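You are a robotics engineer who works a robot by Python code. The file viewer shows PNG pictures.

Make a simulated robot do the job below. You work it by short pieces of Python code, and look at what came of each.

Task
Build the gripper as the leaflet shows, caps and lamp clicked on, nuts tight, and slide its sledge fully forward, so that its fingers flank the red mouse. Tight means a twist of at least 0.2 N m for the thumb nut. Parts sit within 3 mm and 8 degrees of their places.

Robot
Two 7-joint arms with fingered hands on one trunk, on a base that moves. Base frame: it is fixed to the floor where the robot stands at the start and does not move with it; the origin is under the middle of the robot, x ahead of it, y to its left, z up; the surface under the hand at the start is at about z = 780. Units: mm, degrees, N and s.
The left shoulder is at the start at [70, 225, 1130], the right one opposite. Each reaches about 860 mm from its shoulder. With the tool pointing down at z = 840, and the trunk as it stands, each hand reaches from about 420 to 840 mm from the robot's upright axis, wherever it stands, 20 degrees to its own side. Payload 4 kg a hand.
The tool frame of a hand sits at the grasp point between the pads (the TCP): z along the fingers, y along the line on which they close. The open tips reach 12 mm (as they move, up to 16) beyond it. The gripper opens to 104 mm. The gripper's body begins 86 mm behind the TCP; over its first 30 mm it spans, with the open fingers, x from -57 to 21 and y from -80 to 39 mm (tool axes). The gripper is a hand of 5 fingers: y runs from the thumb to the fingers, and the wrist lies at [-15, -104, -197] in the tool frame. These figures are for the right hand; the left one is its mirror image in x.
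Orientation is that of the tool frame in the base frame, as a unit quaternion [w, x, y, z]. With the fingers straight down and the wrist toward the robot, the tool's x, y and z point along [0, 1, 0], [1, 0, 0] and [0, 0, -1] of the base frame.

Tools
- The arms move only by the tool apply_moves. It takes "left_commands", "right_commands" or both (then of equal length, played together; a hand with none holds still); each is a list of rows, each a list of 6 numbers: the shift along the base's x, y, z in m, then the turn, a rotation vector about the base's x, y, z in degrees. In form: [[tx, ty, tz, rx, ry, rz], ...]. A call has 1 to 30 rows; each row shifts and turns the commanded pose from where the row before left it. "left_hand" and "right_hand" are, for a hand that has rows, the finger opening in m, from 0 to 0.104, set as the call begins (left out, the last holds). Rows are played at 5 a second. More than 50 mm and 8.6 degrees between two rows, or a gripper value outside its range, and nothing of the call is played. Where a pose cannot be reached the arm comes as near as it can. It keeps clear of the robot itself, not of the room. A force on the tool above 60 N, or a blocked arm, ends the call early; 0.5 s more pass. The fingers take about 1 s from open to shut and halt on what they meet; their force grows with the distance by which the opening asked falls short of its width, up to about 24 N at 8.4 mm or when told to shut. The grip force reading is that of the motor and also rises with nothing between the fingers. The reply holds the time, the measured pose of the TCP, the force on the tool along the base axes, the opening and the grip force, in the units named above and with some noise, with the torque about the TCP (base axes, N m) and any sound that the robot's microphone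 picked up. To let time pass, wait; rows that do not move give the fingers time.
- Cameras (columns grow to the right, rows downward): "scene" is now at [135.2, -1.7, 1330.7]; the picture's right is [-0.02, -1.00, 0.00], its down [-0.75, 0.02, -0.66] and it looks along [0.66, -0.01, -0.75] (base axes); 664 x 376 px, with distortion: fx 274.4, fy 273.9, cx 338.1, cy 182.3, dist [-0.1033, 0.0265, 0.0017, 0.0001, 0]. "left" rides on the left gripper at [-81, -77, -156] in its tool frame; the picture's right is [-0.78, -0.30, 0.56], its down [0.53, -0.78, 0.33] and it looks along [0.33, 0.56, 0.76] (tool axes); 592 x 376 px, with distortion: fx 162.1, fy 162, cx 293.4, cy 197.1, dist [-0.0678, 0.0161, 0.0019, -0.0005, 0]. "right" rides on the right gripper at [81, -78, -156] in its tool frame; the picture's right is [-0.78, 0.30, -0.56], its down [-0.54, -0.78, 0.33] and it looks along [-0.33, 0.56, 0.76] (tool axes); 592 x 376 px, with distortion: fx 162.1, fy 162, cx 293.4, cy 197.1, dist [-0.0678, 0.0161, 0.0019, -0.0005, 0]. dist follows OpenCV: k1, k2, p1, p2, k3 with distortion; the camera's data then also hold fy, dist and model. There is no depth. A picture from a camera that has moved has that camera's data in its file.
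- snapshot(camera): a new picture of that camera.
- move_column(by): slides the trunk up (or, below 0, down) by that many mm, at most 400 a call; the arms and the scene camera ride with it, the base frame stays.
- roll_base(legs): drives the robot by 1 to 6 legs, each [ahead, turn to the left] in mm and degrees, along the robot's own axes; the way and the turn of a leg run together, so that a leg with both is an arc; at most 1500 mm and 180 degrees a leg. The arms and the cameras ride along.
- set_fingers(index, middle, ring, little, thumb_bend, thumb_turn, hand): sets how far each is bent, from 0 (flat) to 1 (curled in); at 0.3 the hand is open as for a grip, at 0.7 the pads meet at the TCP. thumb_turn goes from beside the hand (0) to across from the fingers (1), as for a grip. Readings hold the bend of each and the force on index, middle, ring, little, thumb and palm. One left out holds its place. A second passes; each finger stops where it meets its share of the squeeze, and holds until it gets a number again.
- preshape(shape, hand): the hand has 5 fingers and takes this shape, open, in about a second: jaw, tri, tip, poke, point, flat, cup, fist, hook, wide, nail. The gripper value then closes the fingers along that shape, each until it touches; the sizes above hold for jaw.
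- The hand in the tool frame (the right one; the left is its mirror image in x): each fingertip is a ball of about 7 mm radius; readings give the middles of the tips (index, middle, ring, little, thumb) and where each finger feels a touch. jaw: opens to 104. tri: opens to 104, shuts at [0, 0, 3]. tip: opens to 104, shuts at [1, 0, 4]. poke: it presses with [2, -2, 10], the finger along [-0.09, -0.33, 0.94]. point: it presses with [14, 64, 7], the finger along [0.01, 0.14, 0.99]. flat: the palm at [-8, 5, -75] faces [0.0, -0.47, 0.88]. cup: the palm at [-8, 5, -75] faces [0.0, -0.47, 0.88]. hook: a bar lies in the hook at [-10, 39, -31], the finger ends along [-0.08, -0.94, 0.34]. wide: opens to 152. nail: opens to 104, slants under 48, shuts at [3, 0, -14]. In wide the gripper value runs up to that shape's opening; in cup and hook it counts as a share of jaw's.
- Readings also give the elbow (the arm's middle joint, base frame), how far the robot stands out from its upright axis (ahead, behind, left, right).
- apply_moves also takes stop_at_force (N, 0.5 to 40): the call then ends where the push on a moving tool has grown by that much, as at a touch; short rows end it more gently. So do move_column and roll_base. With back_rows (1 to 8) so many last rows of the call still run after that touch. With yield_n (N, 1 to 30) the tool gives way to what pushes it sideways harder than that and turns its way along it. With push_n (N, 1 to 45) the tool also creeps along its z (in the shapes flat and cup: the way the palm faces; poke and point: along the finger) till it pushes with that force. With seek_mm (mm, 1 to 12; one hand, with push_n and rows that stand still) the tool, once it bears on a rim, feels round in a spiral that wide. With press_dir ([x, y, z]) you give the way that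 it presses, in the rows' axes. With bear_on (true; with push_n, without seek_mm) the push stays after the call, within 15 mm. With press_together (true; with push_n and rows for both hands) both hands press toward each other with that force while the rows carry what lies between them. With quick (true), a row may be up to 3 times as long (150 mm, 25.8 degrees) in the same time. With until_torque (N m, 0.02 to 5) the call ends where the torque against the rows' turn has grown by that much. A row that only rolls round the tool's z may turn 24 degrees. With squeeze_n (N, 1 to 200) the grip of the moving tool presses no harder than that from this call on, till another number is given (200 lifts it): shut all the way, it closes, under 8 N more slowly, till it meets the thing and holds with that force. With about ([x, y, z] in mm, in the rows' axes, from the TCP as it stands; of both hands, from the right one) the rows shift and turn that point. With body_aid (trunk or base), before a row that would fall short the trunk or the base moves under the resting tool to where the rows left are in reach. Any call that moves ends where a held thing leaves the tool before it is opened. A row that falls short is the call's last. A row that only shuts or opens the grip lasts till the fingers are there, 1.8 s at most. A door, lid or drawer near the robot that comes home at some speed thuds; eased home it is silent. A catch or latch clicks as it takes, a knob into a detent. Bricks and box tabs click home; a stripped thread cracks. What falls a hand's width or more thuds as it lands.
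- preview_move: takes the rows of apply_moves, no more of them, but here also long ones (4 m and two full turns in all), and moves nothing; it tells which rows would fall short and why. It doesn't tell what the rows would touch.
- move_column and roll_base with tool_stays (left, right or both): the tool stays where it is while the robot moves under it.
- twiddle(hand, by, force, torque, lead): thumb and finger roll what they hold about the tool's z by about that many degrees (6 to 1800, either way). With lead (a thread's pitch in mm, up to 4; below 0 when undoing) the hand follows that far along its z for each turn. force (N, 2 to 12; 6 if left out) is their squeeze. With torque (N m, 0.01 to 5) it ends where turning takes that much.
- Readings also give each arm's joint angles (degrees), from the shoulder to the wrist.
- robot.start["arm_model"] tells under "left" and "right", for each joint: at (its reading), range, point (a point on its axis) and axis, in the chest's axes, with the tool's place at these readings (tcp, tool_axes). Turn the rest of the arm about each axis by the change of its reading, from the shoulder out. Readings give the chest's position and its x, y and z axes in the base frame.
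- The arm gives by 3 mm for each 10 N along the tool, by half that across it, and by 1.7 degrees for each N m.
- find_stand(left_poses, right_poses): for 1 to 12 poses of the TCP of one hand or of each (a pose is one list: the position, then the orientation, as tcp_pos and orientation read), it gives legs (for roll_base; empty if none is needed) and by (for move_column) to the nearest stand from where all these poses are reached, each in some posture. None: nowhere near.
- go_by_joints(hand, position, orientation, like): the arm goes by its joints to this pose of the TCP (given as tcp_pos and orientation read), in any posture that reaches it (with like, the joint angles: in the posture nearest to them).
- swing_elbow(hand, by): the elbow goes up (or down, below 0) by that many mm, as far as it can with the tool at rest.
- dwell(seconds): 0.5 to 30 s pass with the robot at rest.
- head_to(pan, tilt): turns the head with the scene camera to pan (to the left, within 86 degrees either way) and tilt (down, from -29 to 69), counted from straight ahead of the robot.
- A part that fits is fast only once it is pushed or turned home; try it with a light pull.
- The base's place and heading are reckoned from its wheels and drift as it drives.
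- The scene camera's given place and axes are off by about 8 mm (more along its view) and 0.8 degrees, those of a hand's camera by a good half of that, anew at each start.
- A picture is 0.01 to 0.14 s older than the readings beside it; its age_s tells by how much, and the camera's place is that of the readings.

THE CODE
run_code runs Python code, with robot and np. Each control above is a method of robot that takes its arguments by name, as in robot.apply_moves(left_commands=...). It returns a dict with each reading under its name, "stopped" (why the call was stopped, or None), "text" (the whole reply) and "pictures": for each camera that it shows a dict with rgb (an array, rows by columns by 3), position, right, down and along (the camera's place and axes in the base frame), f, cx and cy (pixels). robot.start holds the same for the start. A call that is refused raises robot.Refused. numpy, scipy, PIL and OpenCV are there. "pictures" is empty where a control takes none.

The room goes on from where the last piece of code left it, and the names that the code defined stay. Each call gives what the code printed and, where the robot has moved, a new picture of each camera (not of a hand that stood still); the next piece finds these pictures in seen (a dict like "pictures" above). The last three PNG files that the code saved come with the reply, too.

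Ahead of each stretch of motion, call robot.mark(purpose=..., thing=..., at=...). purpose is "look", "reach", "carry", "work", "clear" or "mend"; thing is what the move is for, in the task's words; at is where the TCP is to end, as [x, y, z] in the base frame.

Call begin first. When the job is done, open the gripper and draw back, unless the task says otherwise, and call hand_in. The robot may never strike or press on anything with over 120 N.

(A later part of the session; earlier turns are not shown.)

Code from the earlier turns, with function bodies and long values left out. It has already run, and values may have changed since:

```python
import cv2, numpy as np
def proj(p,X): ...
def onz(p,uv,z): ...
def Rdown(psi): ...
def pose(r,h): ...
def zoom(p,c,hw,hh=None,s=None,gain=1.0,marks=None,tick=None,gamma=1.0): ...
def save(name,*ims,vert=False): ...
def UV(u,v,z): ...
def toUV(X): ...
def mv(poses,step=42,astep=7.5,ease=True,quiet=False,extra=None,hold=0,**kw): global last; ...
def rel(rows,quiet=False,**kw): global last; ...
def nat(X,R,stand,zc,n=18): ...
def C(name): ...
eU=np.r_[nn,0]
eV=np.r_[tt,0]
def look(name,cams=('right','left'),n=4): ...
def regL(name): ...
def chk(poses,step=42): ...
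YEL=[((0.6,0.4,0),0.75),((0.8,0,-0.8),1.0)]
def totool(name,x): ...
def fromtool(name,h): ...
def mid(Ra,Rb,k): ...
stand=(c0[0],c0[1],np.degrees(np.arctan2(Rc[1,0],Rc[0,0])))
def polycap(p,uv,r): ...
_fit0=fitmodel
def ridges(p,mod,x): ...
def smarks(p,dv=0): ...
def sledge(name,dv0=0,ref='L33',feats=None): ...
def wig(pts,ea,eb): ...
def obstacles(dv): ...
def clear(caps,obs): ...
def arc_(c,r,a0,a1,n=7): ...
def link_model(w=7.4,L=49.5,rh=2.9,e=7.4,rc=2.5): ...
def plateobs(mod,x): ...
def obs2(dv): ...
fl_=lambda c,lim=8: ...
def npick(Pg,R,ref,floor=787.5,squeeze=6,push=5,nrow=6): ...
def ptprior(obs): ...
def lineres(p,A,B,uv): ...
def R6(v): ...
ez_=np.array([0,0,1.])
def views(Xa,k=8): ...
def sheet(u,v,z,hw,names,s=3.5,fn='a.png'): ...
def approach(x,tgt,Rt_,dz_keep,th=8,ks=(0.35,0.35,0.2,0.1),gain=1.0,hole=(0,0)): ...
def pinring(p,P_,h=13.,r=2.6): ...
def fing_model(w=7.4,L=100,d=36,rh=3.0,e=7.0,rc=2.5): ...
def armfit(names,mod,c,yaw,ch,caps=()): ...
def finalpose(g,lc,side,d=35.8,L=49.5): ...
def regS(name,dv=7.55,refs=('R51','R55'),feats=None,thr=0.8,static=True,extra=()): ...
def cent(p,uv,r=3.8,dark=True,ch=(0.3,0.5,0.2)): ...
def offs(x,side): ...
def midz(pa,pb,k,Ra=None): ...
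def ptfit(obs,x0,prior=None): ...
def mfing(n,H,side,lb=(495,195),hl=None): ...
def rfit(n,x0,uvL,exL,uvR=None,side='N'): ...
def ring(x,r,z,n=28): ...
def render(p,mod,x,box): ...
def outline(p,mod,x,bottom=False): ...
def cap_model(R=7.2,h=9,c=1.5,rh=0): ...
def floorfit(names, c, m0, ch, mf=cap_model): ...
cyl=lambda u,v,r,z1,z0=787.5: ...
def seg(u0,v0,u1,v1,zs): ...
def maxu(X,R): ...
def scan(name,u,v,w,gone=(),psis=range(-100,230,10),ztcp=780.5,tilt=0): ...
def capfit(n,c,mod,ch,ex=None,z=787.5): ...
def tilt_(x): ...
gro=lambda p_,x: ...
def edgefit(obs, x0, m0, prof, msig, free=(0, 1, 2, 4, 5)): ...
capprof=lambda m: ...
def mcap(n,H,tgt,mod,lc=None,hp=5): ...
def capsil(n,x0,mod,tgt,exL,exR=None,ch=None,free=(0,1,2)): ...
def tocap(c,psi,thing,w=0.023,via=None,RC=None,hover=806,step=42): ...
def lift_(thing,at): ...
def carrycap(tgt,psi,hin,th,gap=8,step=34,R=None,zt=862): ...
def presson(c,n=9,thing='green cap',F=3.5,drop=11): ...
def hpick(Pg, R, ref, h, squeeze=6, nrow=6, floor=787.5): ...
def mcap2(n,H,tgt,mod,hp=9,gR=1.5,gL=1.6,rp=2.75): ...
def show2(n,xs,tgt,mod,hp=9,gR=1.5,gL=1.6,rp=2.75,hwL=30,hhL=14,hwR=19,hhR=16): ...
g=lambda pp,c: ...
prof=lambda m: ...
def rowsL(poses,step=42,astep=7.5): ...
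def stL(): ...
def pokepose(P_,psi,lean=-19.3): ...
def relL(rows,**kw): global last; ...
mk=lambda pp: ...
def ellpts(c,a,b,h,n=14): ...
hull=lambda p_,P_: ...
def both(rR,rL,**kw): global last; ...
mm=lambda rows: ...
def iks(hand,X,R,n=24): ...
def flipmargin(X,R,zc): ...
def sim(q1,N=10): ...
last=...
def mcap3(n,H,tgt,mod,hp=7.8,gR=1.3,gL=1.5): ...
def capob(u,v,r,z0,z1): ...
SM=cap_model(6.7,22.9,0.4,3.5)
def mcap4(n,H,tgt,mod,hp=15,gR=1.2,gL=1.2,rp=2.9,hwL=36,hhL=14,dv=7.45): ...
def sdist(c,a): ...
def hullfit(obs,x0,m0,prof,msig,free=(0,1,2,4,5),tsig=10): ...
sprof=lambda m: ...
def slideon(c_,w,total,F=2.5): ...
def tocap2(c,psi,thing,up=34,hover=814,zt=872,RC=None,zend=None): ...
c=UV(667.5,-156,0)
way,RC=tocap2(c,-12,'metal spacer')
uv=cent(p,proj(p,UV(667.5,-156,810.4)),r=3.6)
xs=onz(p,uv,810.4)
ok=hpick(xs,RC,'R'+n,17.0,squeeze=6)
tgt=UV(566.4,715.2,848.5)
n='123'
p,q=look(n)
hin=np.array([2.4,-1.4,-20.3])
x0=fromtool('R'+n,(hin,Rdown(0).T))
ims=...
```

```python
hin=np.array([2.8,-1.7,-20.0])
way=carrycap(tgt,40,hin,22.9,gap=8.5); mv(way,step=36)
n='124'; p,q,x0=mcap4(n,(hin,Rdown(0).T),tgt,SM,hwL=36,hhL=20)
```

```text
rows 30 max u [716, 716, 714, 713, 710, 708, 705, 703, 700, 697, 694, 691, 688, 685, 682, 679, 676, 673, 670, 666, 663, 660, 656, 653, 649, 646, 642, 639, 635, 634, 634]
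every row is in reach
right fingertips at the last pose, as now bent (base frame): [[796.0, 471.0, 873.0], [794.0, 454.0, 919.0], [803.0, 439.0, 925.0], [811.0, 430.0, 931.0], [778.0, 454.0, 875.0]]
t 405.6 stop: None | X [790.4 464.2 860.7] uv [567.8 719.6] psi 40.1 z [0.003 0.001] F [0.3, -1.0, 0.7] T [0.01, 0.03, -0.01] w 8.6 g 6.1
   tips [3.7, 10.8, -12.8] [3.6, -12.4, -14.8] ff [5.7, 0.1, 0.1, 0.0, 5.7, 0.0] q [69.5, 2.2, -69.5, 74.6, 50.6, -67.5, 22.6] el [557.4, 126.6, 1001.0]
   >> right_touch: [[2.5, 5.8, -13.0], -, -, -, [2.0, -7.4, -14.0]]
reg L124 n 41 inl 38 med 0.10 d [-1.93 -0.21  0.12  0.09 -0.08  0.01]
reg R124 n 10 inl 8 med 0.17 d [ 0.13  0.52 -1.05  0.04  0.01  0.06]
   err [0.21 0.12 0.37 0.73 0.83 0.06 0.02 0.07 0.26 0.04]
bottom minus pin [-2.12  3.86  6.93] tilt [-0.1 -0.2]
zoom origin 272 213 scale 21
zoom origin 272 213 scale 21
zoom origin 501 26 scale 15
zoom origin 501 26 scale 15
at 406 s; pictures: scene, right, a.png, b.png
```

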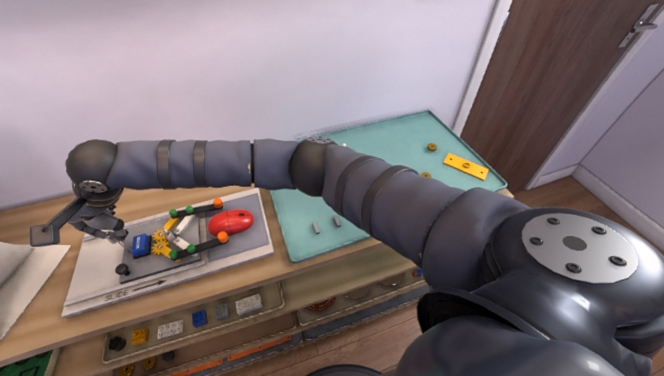

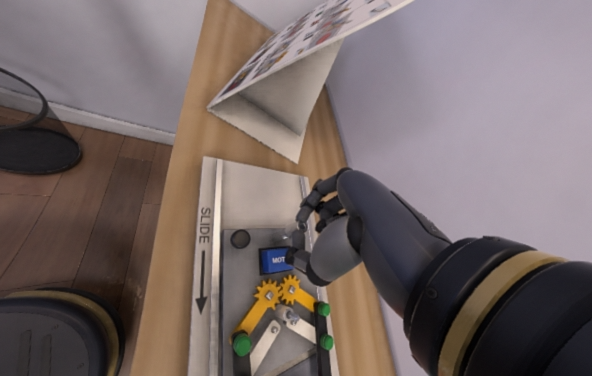

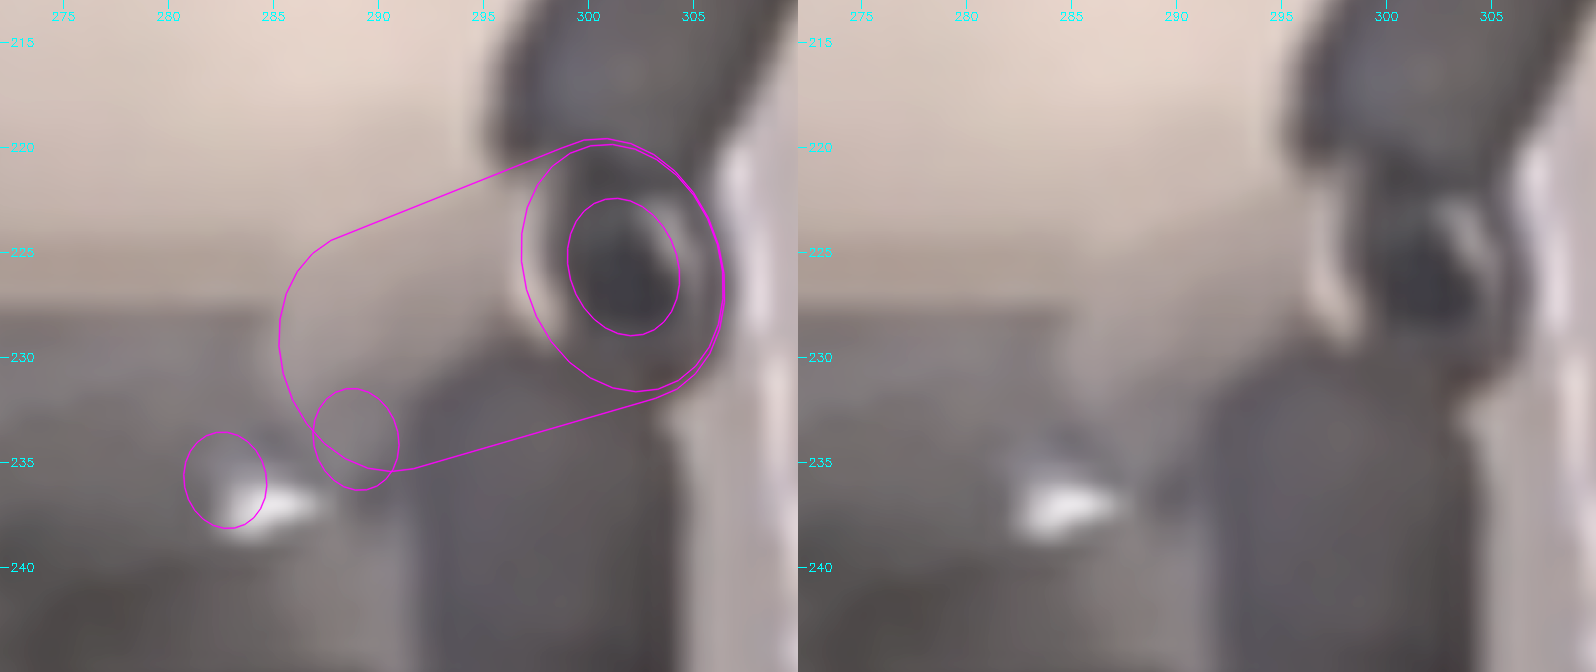

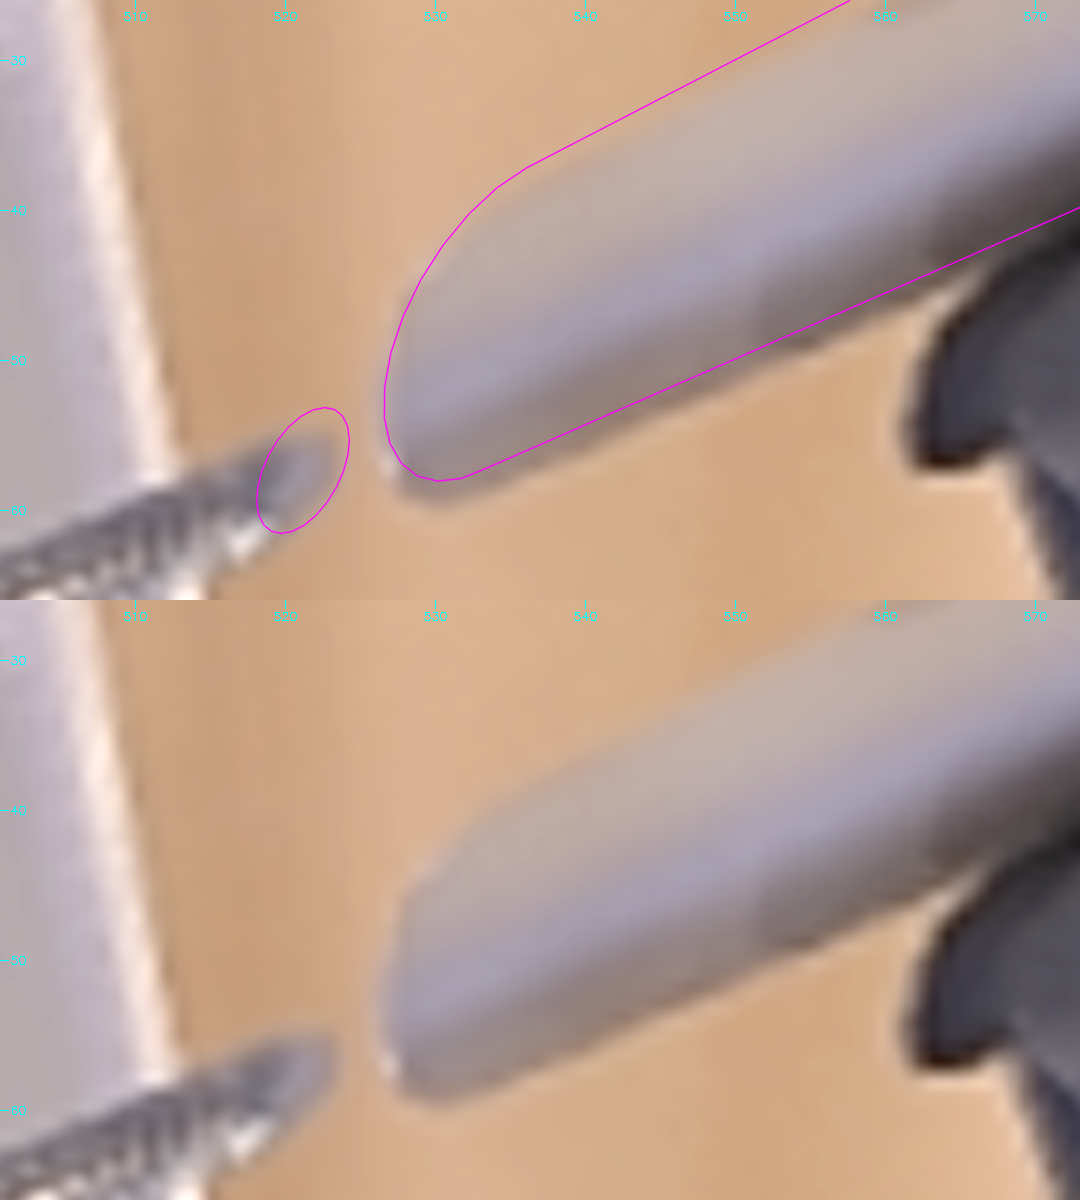

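```python
obs=[('L124','h',[(526.3,52),(526.6,55.5),(527.7,58.5),(530.5,59.6),(540,55.7),(550,51.2),(560,46.6),(527.7,46.5),(530.5,42.6),(534,39.4),(540,36),(550,30.8),(558,27)]),
     ('R124','c',(301.8,225.8)),('R124','h',[(284.9,229.5),(285.4,232),(285.6,226.5),(288,224.6),(293,222.9),(306.6,227)])]
xe,me,bt=hullfit(obs,x0,[6.65,23.0],sprof,[0.2,0.3]); print(totool('R124',xe)[0]); d=tgt-bt; print(np.round([d@eU,d@eV,d[2]],2))
show2(n,[xe,None],tgt,SM,15,1.2,1.2,2.9,hwL=36,hhL=20)
```

```text
top [564.5  718.78 878.26] bottom [563.67 718.29 855.32] tilt [2.1 1.2] m [ 6.8  22.96] se [0.46 0.3  0.38 1.01 1.44 0.09 0.28] rms 0.46
[  2.45349705  -1.75687165 -19.93022351]
[ 2.73 -3.09 -6.82]
zoom origin 271 214 scale 21
zoom origin 271 214 scale 21
zoom origin 500 28 scale 15
zoom origin 500 28 scale 15
at 406 s; pictures: a.png, b.png
```

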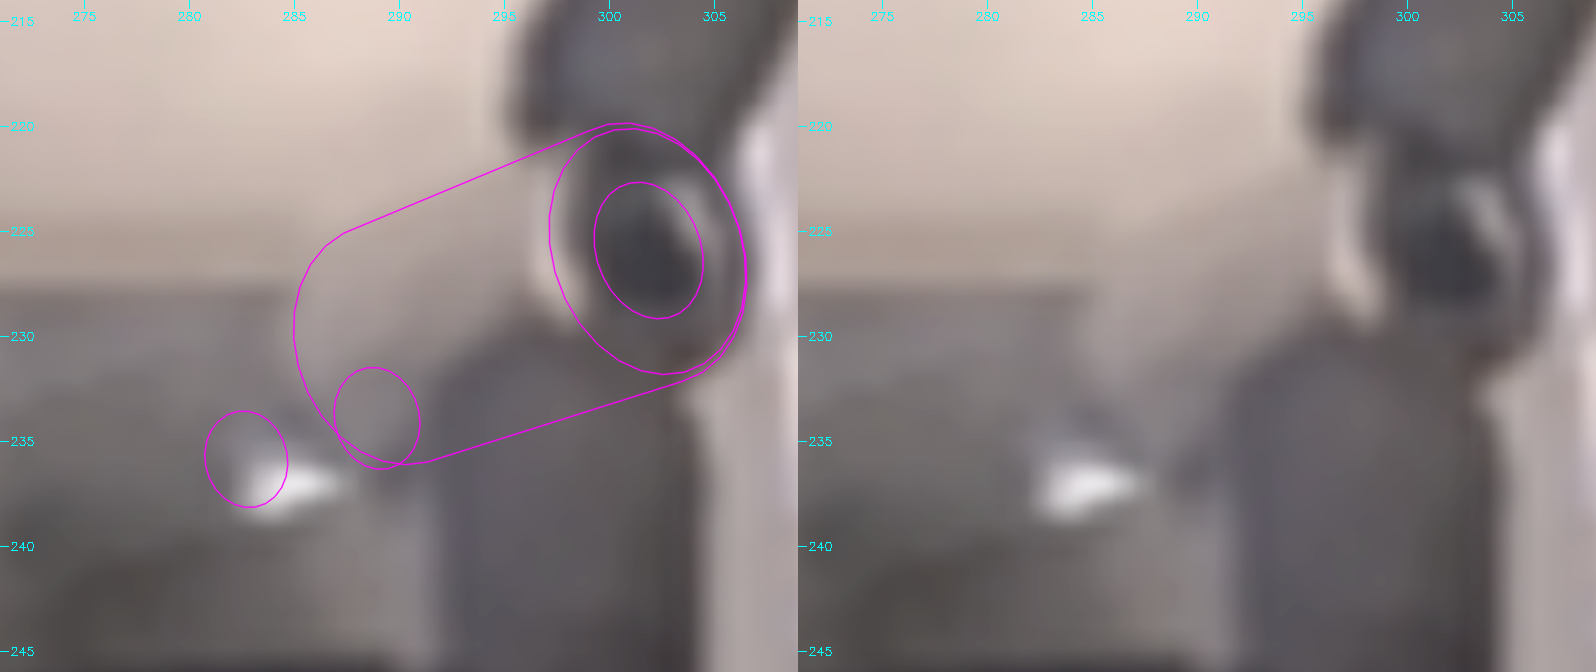

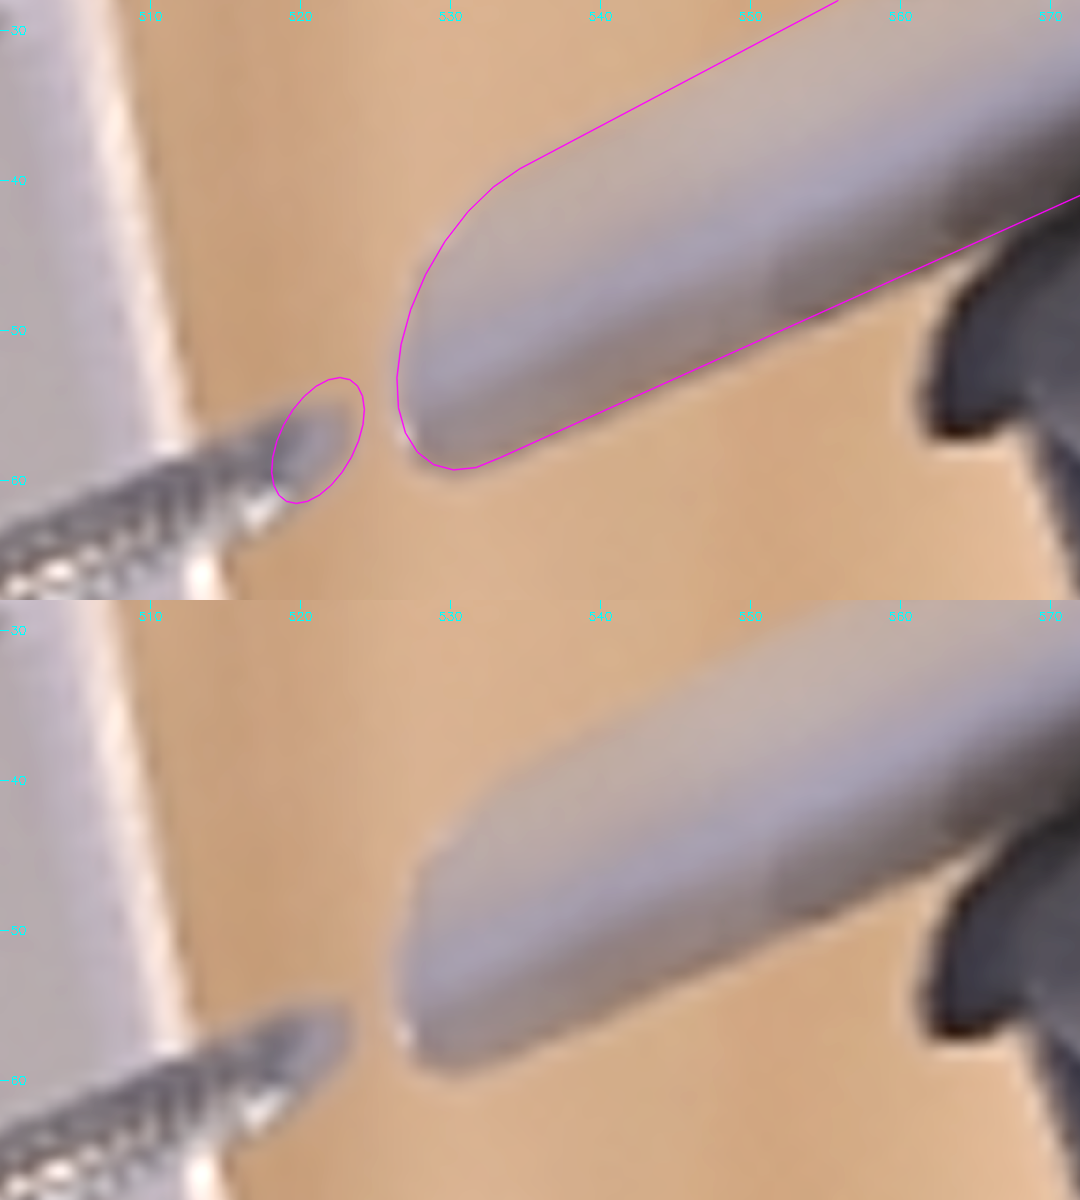

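```python
c_=2.6*eU-3.1*eV+-3.6*ez_; w=1.2*eU-2.0*eV
rel([[*[float(a) for a in c_*k],*[float(a) for a in w*k]] for k in (0.35,0.35,0.2,0.1)])
n='125'; H=totool('R124',xe); p,q,x0=mcap4(n,H,tgt,SM,hwL=36,hhL=20)
```

```text
t 406.8 stop: None | X [791.6 457.3 856.1] uv [571.4 713.6] psi 40.0 z [0.042 0.   ] F [0.4, 0.5, 0.6] T [0.0, -0.03, 0.02] w 8.6 g 6.0
   tips [3.7, 10.8, -12.8] [3.6, -12.4, -14.8] ff [5.7, 0.1, 0.1, 0.1, 5.7, 0.1] q [68.7, 3.6, -70.0, 76.8, 48.5, -66.4, 23.4] el [554.7, 117.8, 997.5]
   >> right_touch: [[3.4, 6.0, -13.1], -, -, -, [2.0, -8.0, -14.1]]
reg L125 n 41 inl 36 med 0.12 d [-2.01 -0.34  0.18  0.09 -0.09  0.01]
reg R125 n 12 inl 10 med 0.23 d [-0.54  0.09 -0.57  0.    0.04  0.11]
   err [0.26 0.3  0.32 0.38 0.75 0.81 0.07 0.14 0.16 0.2  0.18 0.05]
bottom minus pin [ 0.68 -1.57  3.23] tilt [0.2 0.4]
zoom origin 271 214 scale 21
zoom origin 271 214 scale 21
zoom origin 496 34 scale 15
zoom origin 496 34 scale 15
at 407 s; pictures: scene, right, a.png, b.png
```

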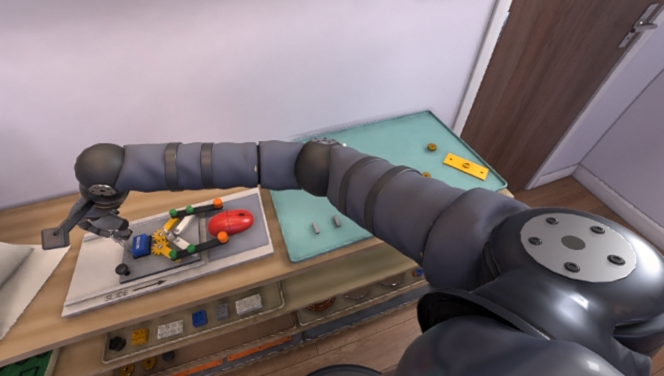

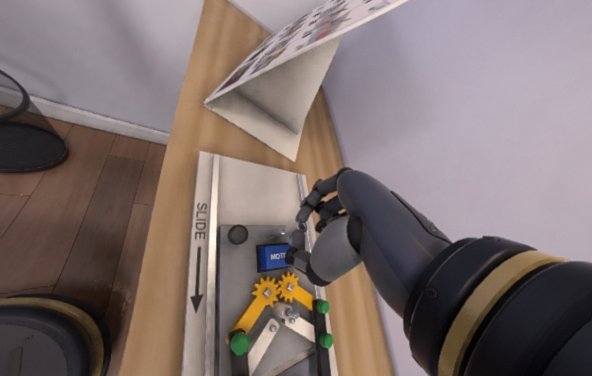

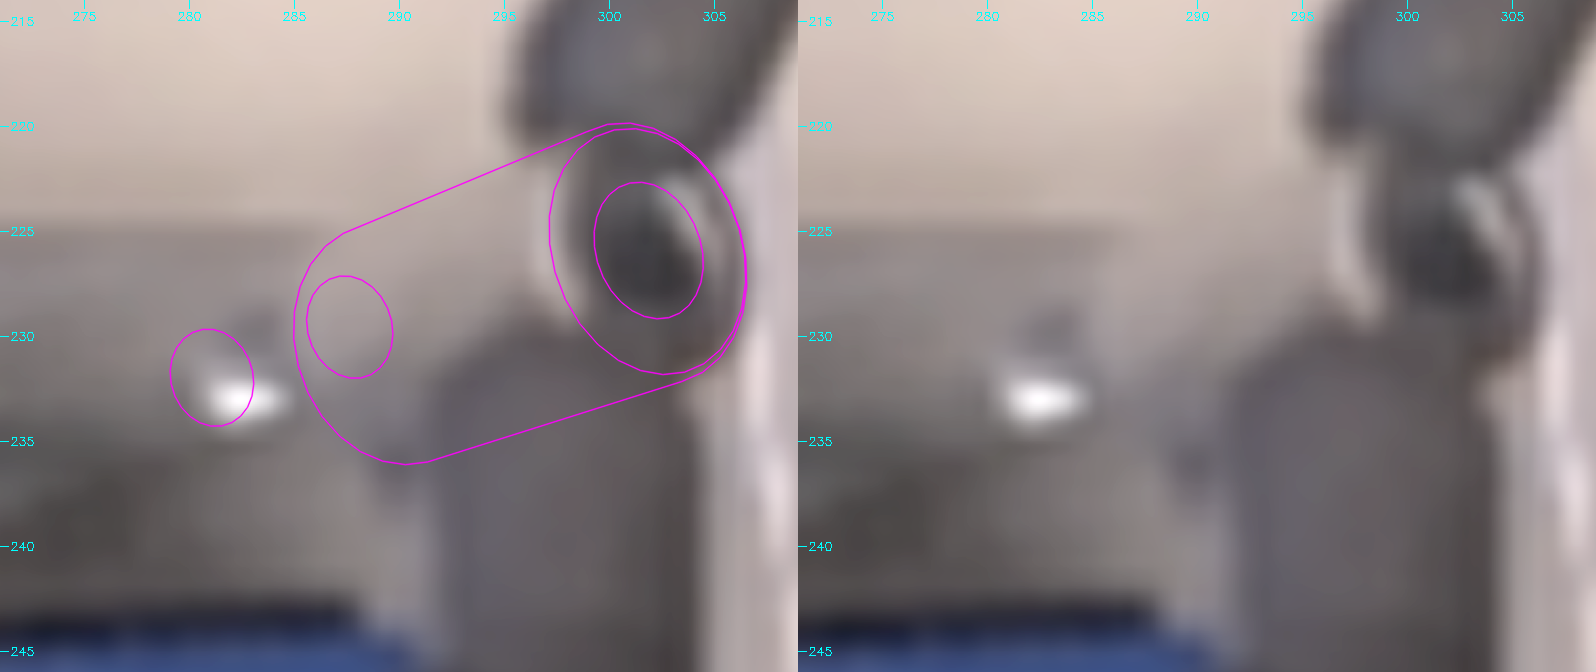

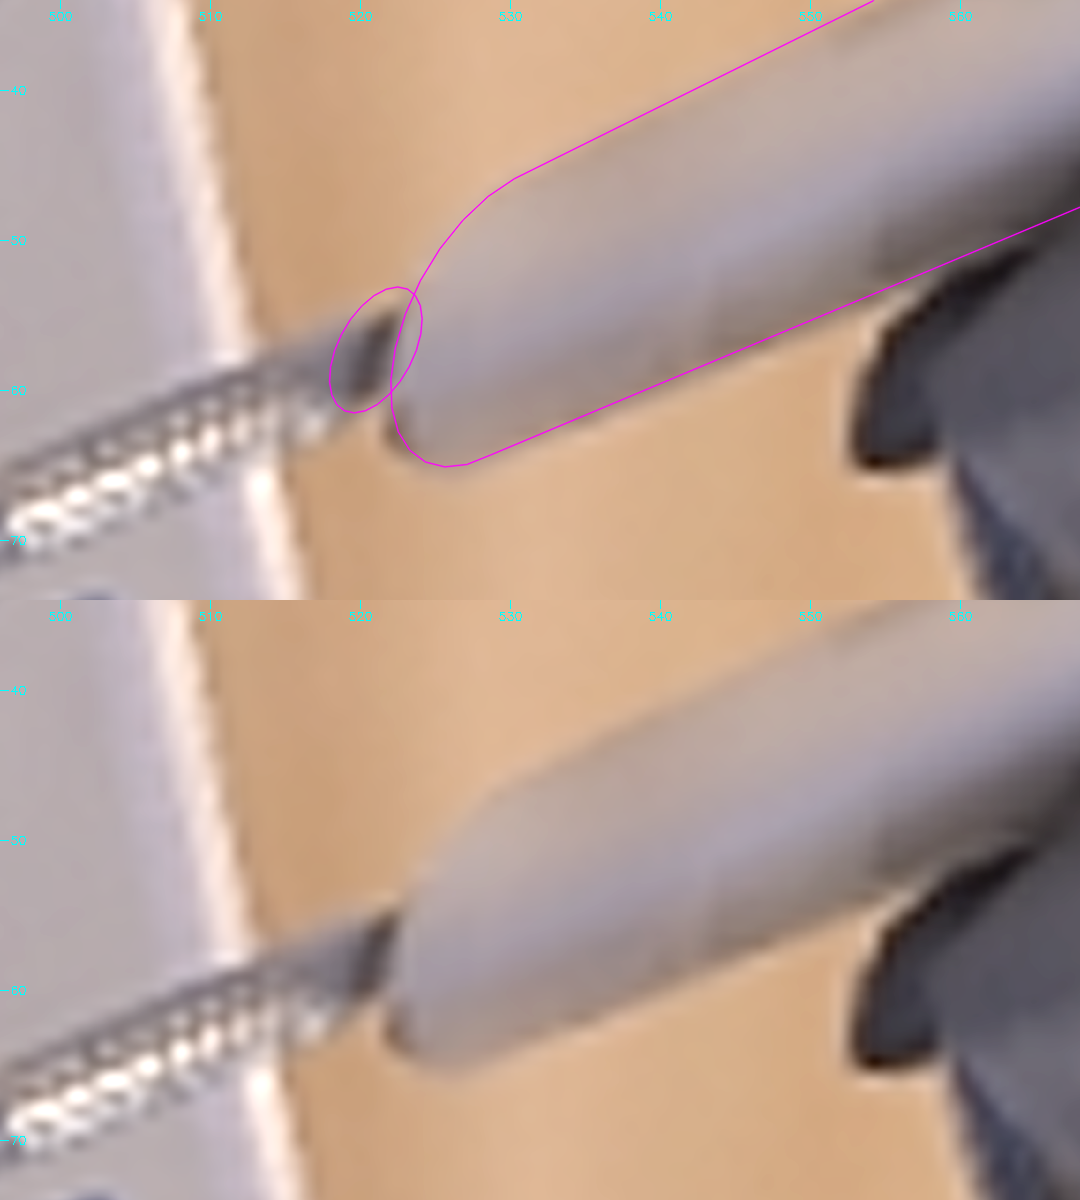

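```python
slideon(-0.45*eU+1.35*eV,0*eU,27.5)
n='126'; p,q,x0=mcap4(n,H,tgt,SM,hwL=45,hhL=28)
```

```text
t 409.6 stop: None | X [791.4 459.2 828.4] uv [570.5 715.3] psi 40.1 z [0.038 0.   ] F [-0.9, 0.8, 0.1] T [0.01, -0.02, -0.03] w 8.9 g 6.0
   tips [3.2, 11.4, -14.6] [2.9, -12.8, -15.8] ff [6.4, 0.0, 0.0, 0.0, 6.0, 0.0] q [66.2, 3.5, -71.1, 75.6, 46.6, -63.8, 23.1] el [549.3, 115.8, 979.8]
   >> right_touch: [[3.3, 6.2, -13.2], -, -, -, [3.0, -8.2, -13.8]]
reg L126 n 41 inl 35 med 0.12 d [-1.91 -0.36  0.14  0.09 -0.08  0.01]
reg R126 n 8 inl 7 med 0.18 d [-0.37  0.04 -0.51  0.01  0.03  0.07]
   err [0.25 0.54 0.13 0.1  0.03 0.1  0.22 0.23]
bottom minus pin [  0.05  -0.94 -24.81] tilt [0.2 0.5]
zoom origin 271 214 scale 21
zoom origin 271 214 scale 21
zoom origin 436 47 scale 12
zoom origin 436 47 scale 12
at 410 s; pictures: scene, right, a.png, b.png
```

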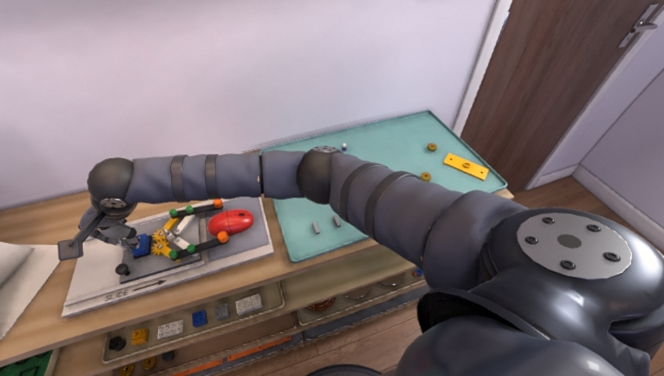

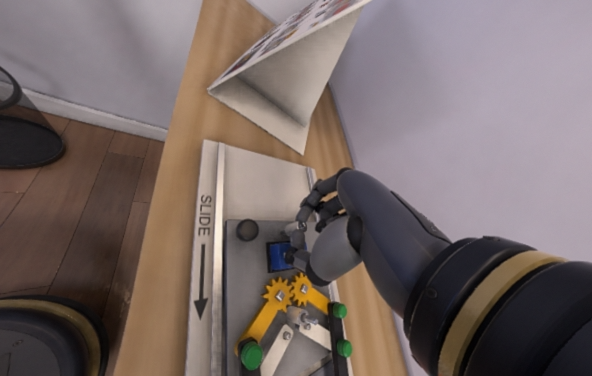

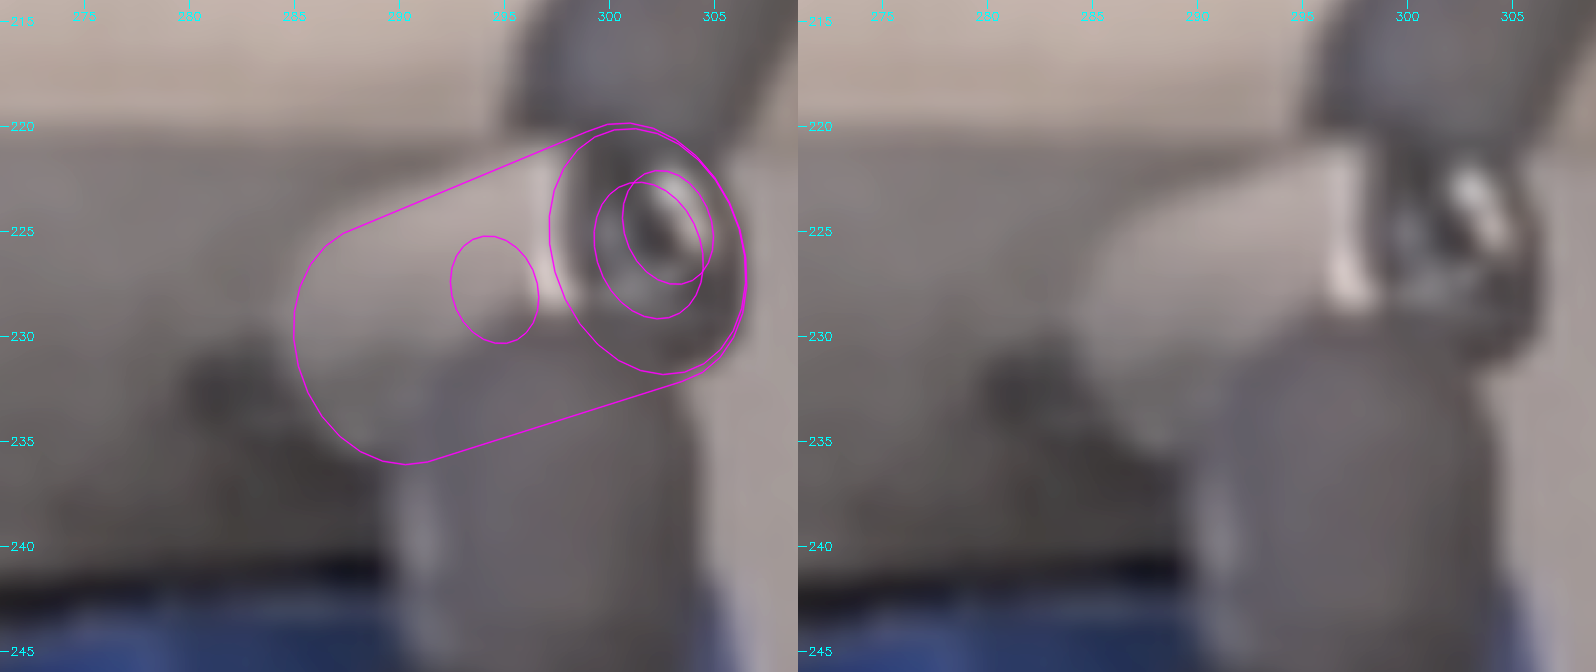

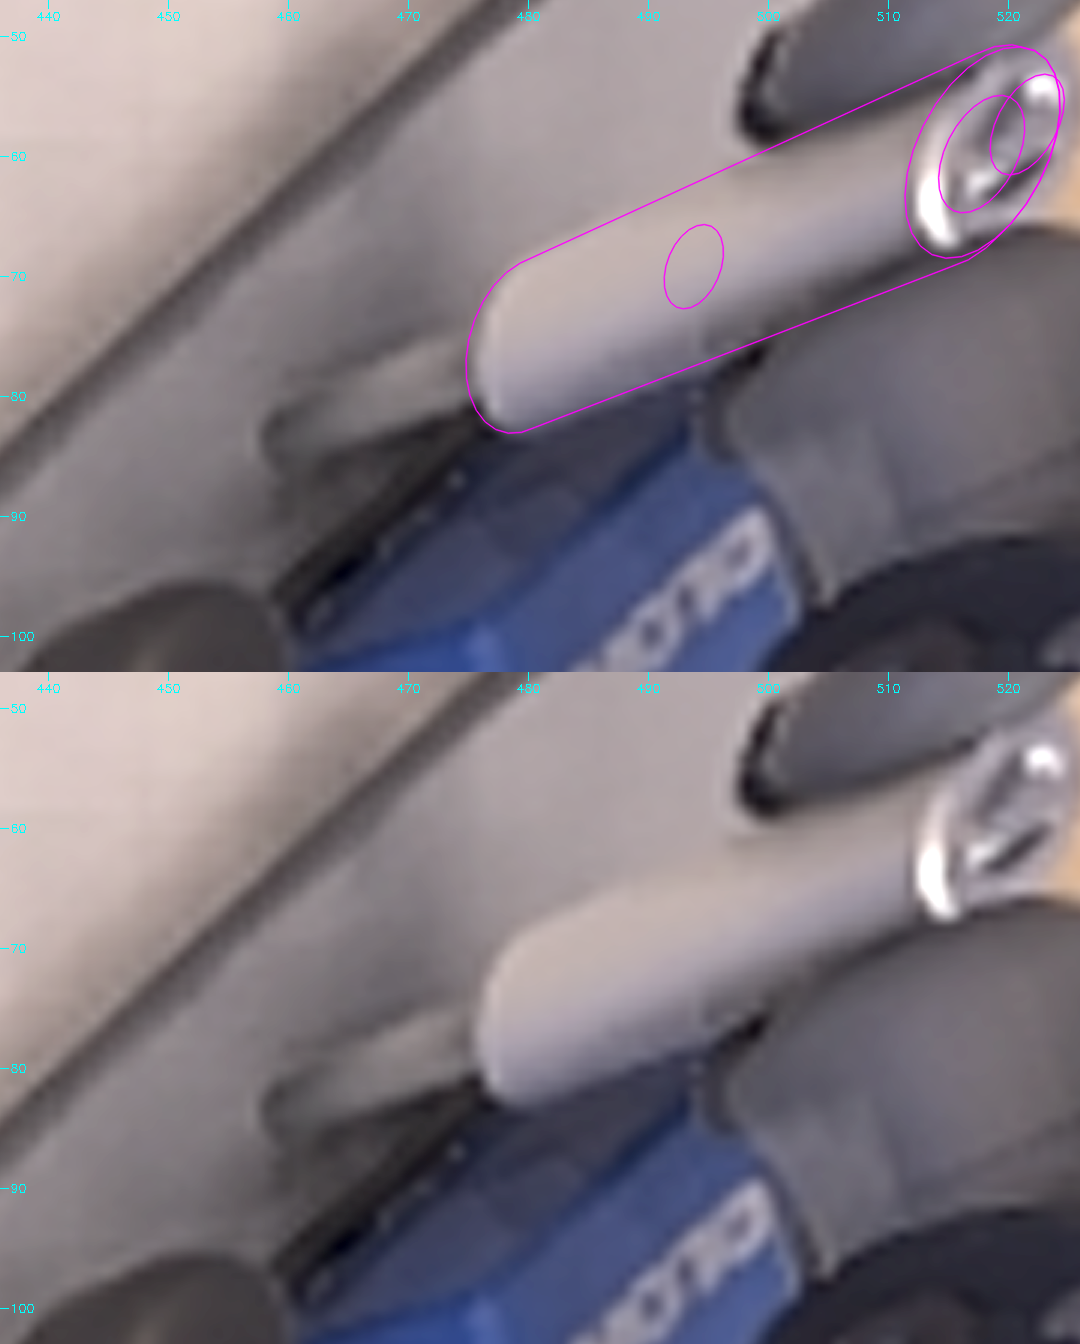

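```python
ims=[]
for k in ('R92','R93','R122','R66','R67','R69'):
    p_=C(k); uv=proj(p_,UV(543,-118,795)); hw=int(np.abs(proj(p_,ring(np.r_[UV(543,-118,795),0,0,0],24,0))-uv).max())
    ims.append(cv2.resize(zoom(p_,uv,hw,hw,s=int(520/(2*hw))+1,gain=1.0),(520,520)))
save('a.png',np.hstack(ims[:3]),np.hstack(ims[3:]),vert=True)
sheet(543,-118,792.5,72,['R92','R93','R122','R67'],s=3,fn='b.png')
```

```text
zoom origin 167 249 scale 8
zoom origin 167 251 scale 7
zoom origin 137 287 scale 7
zoom origin -24 182 scale 3
zoom origin 72 119 scale 6
zoom origin -45 148 scale 3
at 410 s; pictures: a.png, b.png
```

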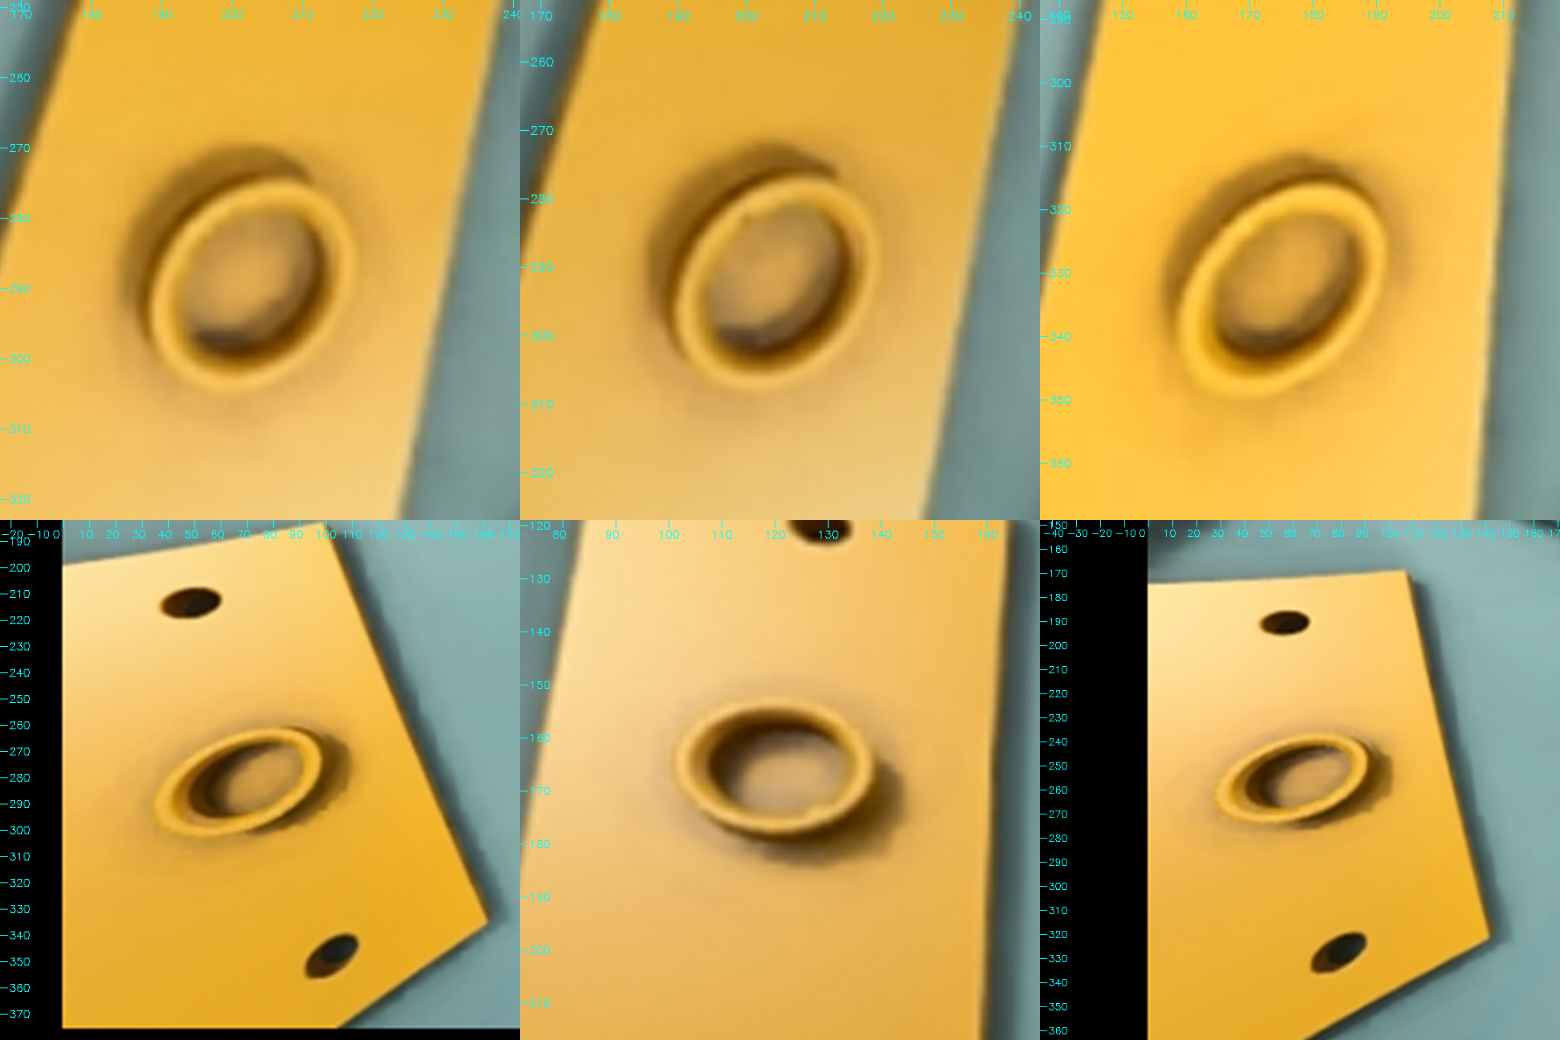

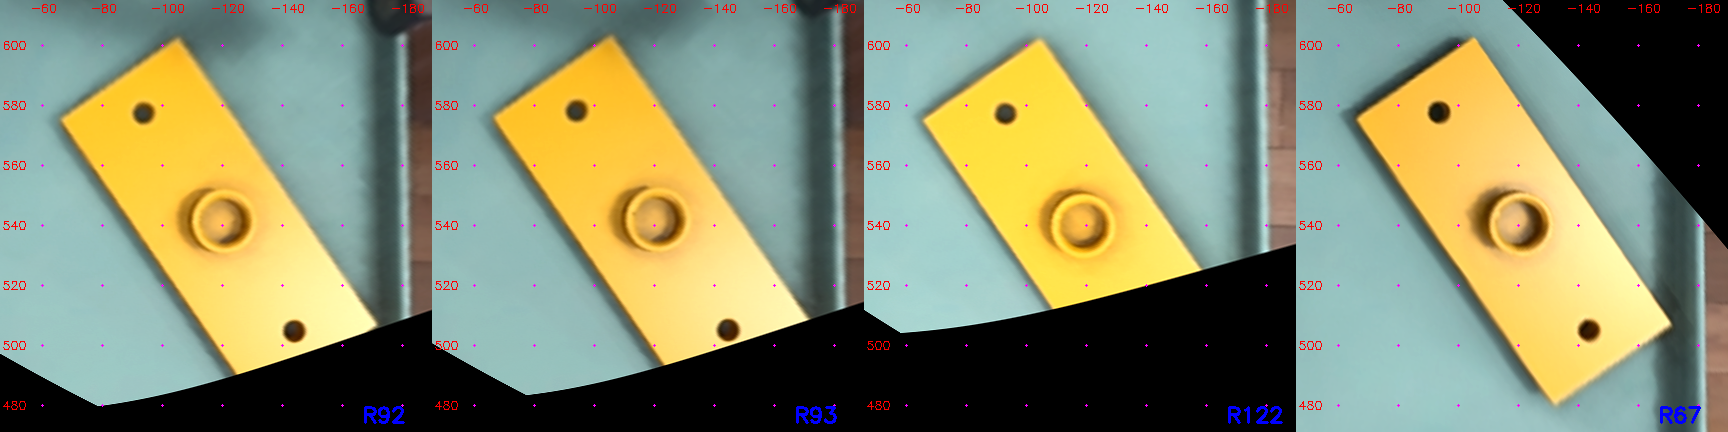

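```python
def plate_model(Lh=58,Wh=23.3,th=5,rh=3.5,s=44.15): return dict(pol=[np.array([(-Lh,-Wh),(Lh,-Wh),(Lh,Wh),(-Lh,Wh)],float)],holes=[arc_((s,0),rh,0,345,24),arc_((-s,0),rh,0,345,24)],th=th,L=s)
yawP=34.7-21.3
res={}
for k in ('R92','R93','R67','R69'):
    def modf(m): return plate_model(m[0],m[1],5,m[2],m[3])
    res[k]=_fit0([k],plate_model(),np.r_[UV(541.2,-118.5,792.5),yawP,0,0],YEL,free=(0,1,3),modf=modf,m0=[58,23.3,3.5,44.15])
# socket: top ring by edge points
obs=[('R92',0,[(188.3,293),(190.5,285),(196,278),(205,274.3),(213,276),(217.3,283),(216,292),(211,300),(200,304.6),(192,302)]),
     ('R67',0,[(101.3,165),(106,156.8),(120,152.8),(133,156),(138.7,165),(134,174),(121,178.2),(107,174)]),
     ('R69',0,[(28,263),(36,249),(55,239.5),(75,236.8),(89,241),(92,250),(82,263),(60,272.5),(42,274)]),
     ('R122',0,[(158.5,338),(161,328),(168,319.5),(180,315.6),(189,319),(191.5,326),(189,337),(181,346),(169,349.7),(161,346)])]
xr,mr=edgefit(obs,np.r_[UV(541.2,-118.5,798),0,0,0],[10.2],lambda m:[(m[0],0)],[2.],free=(0,1,2))
for ps_ in (-40,-30,-20,-10):
    R_=Rdown(ps_); print(ps_,round(nat(UV(541,-118,785),R_,stand,1105)))
```

```text
fit ['R92'] uv [ 541.25 -119.04  792.5 ] yaw,rx,ry [13.5  0.   0. ] se [0.05 0.03 0.05 0.06 0.03 0.05 0.06] m [58.13 23.43  3.6  44.26] cost 1022.0
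fit ['R93'] uv [ 541.94 -119.56  792.5 ] yaw,rx,ry [13.6  0.   0. ] se [0.06 0.03 0.05 0.06 0.03 0.05 0.06] m [58.31 23.45  3.61 44.51] cost 1067.5
fit ['R67'] uv [ 541.39 -118.51  792.5 ] yaw,rx,ry [13.2  0.   0. ] se [0.03 0.02 0.04 0.04 0.02 0.04 0.05] m [58.01 23.78  3.55 44.09] cost 1578.0
fit ['R69'] uv [ 541.64 -117.83  792.5 ] yaw,rx,ry [13.1  0.   0. ] se [0.02 0.03 0.05 0.02 0.06 0.02 0.03] m [57.42 23.42  3.63 44.19] cost 2824.1
edgefit top [ 541.34 -117.64  798.14] tilt [0. 0.] m [10.43] se [0.13 0.13 0.38 0.06] rms 2.18
-40 -1
-30 -1
-20 -1
-10 -1
at 410 s; pictures: none, as the robot has not moved
```

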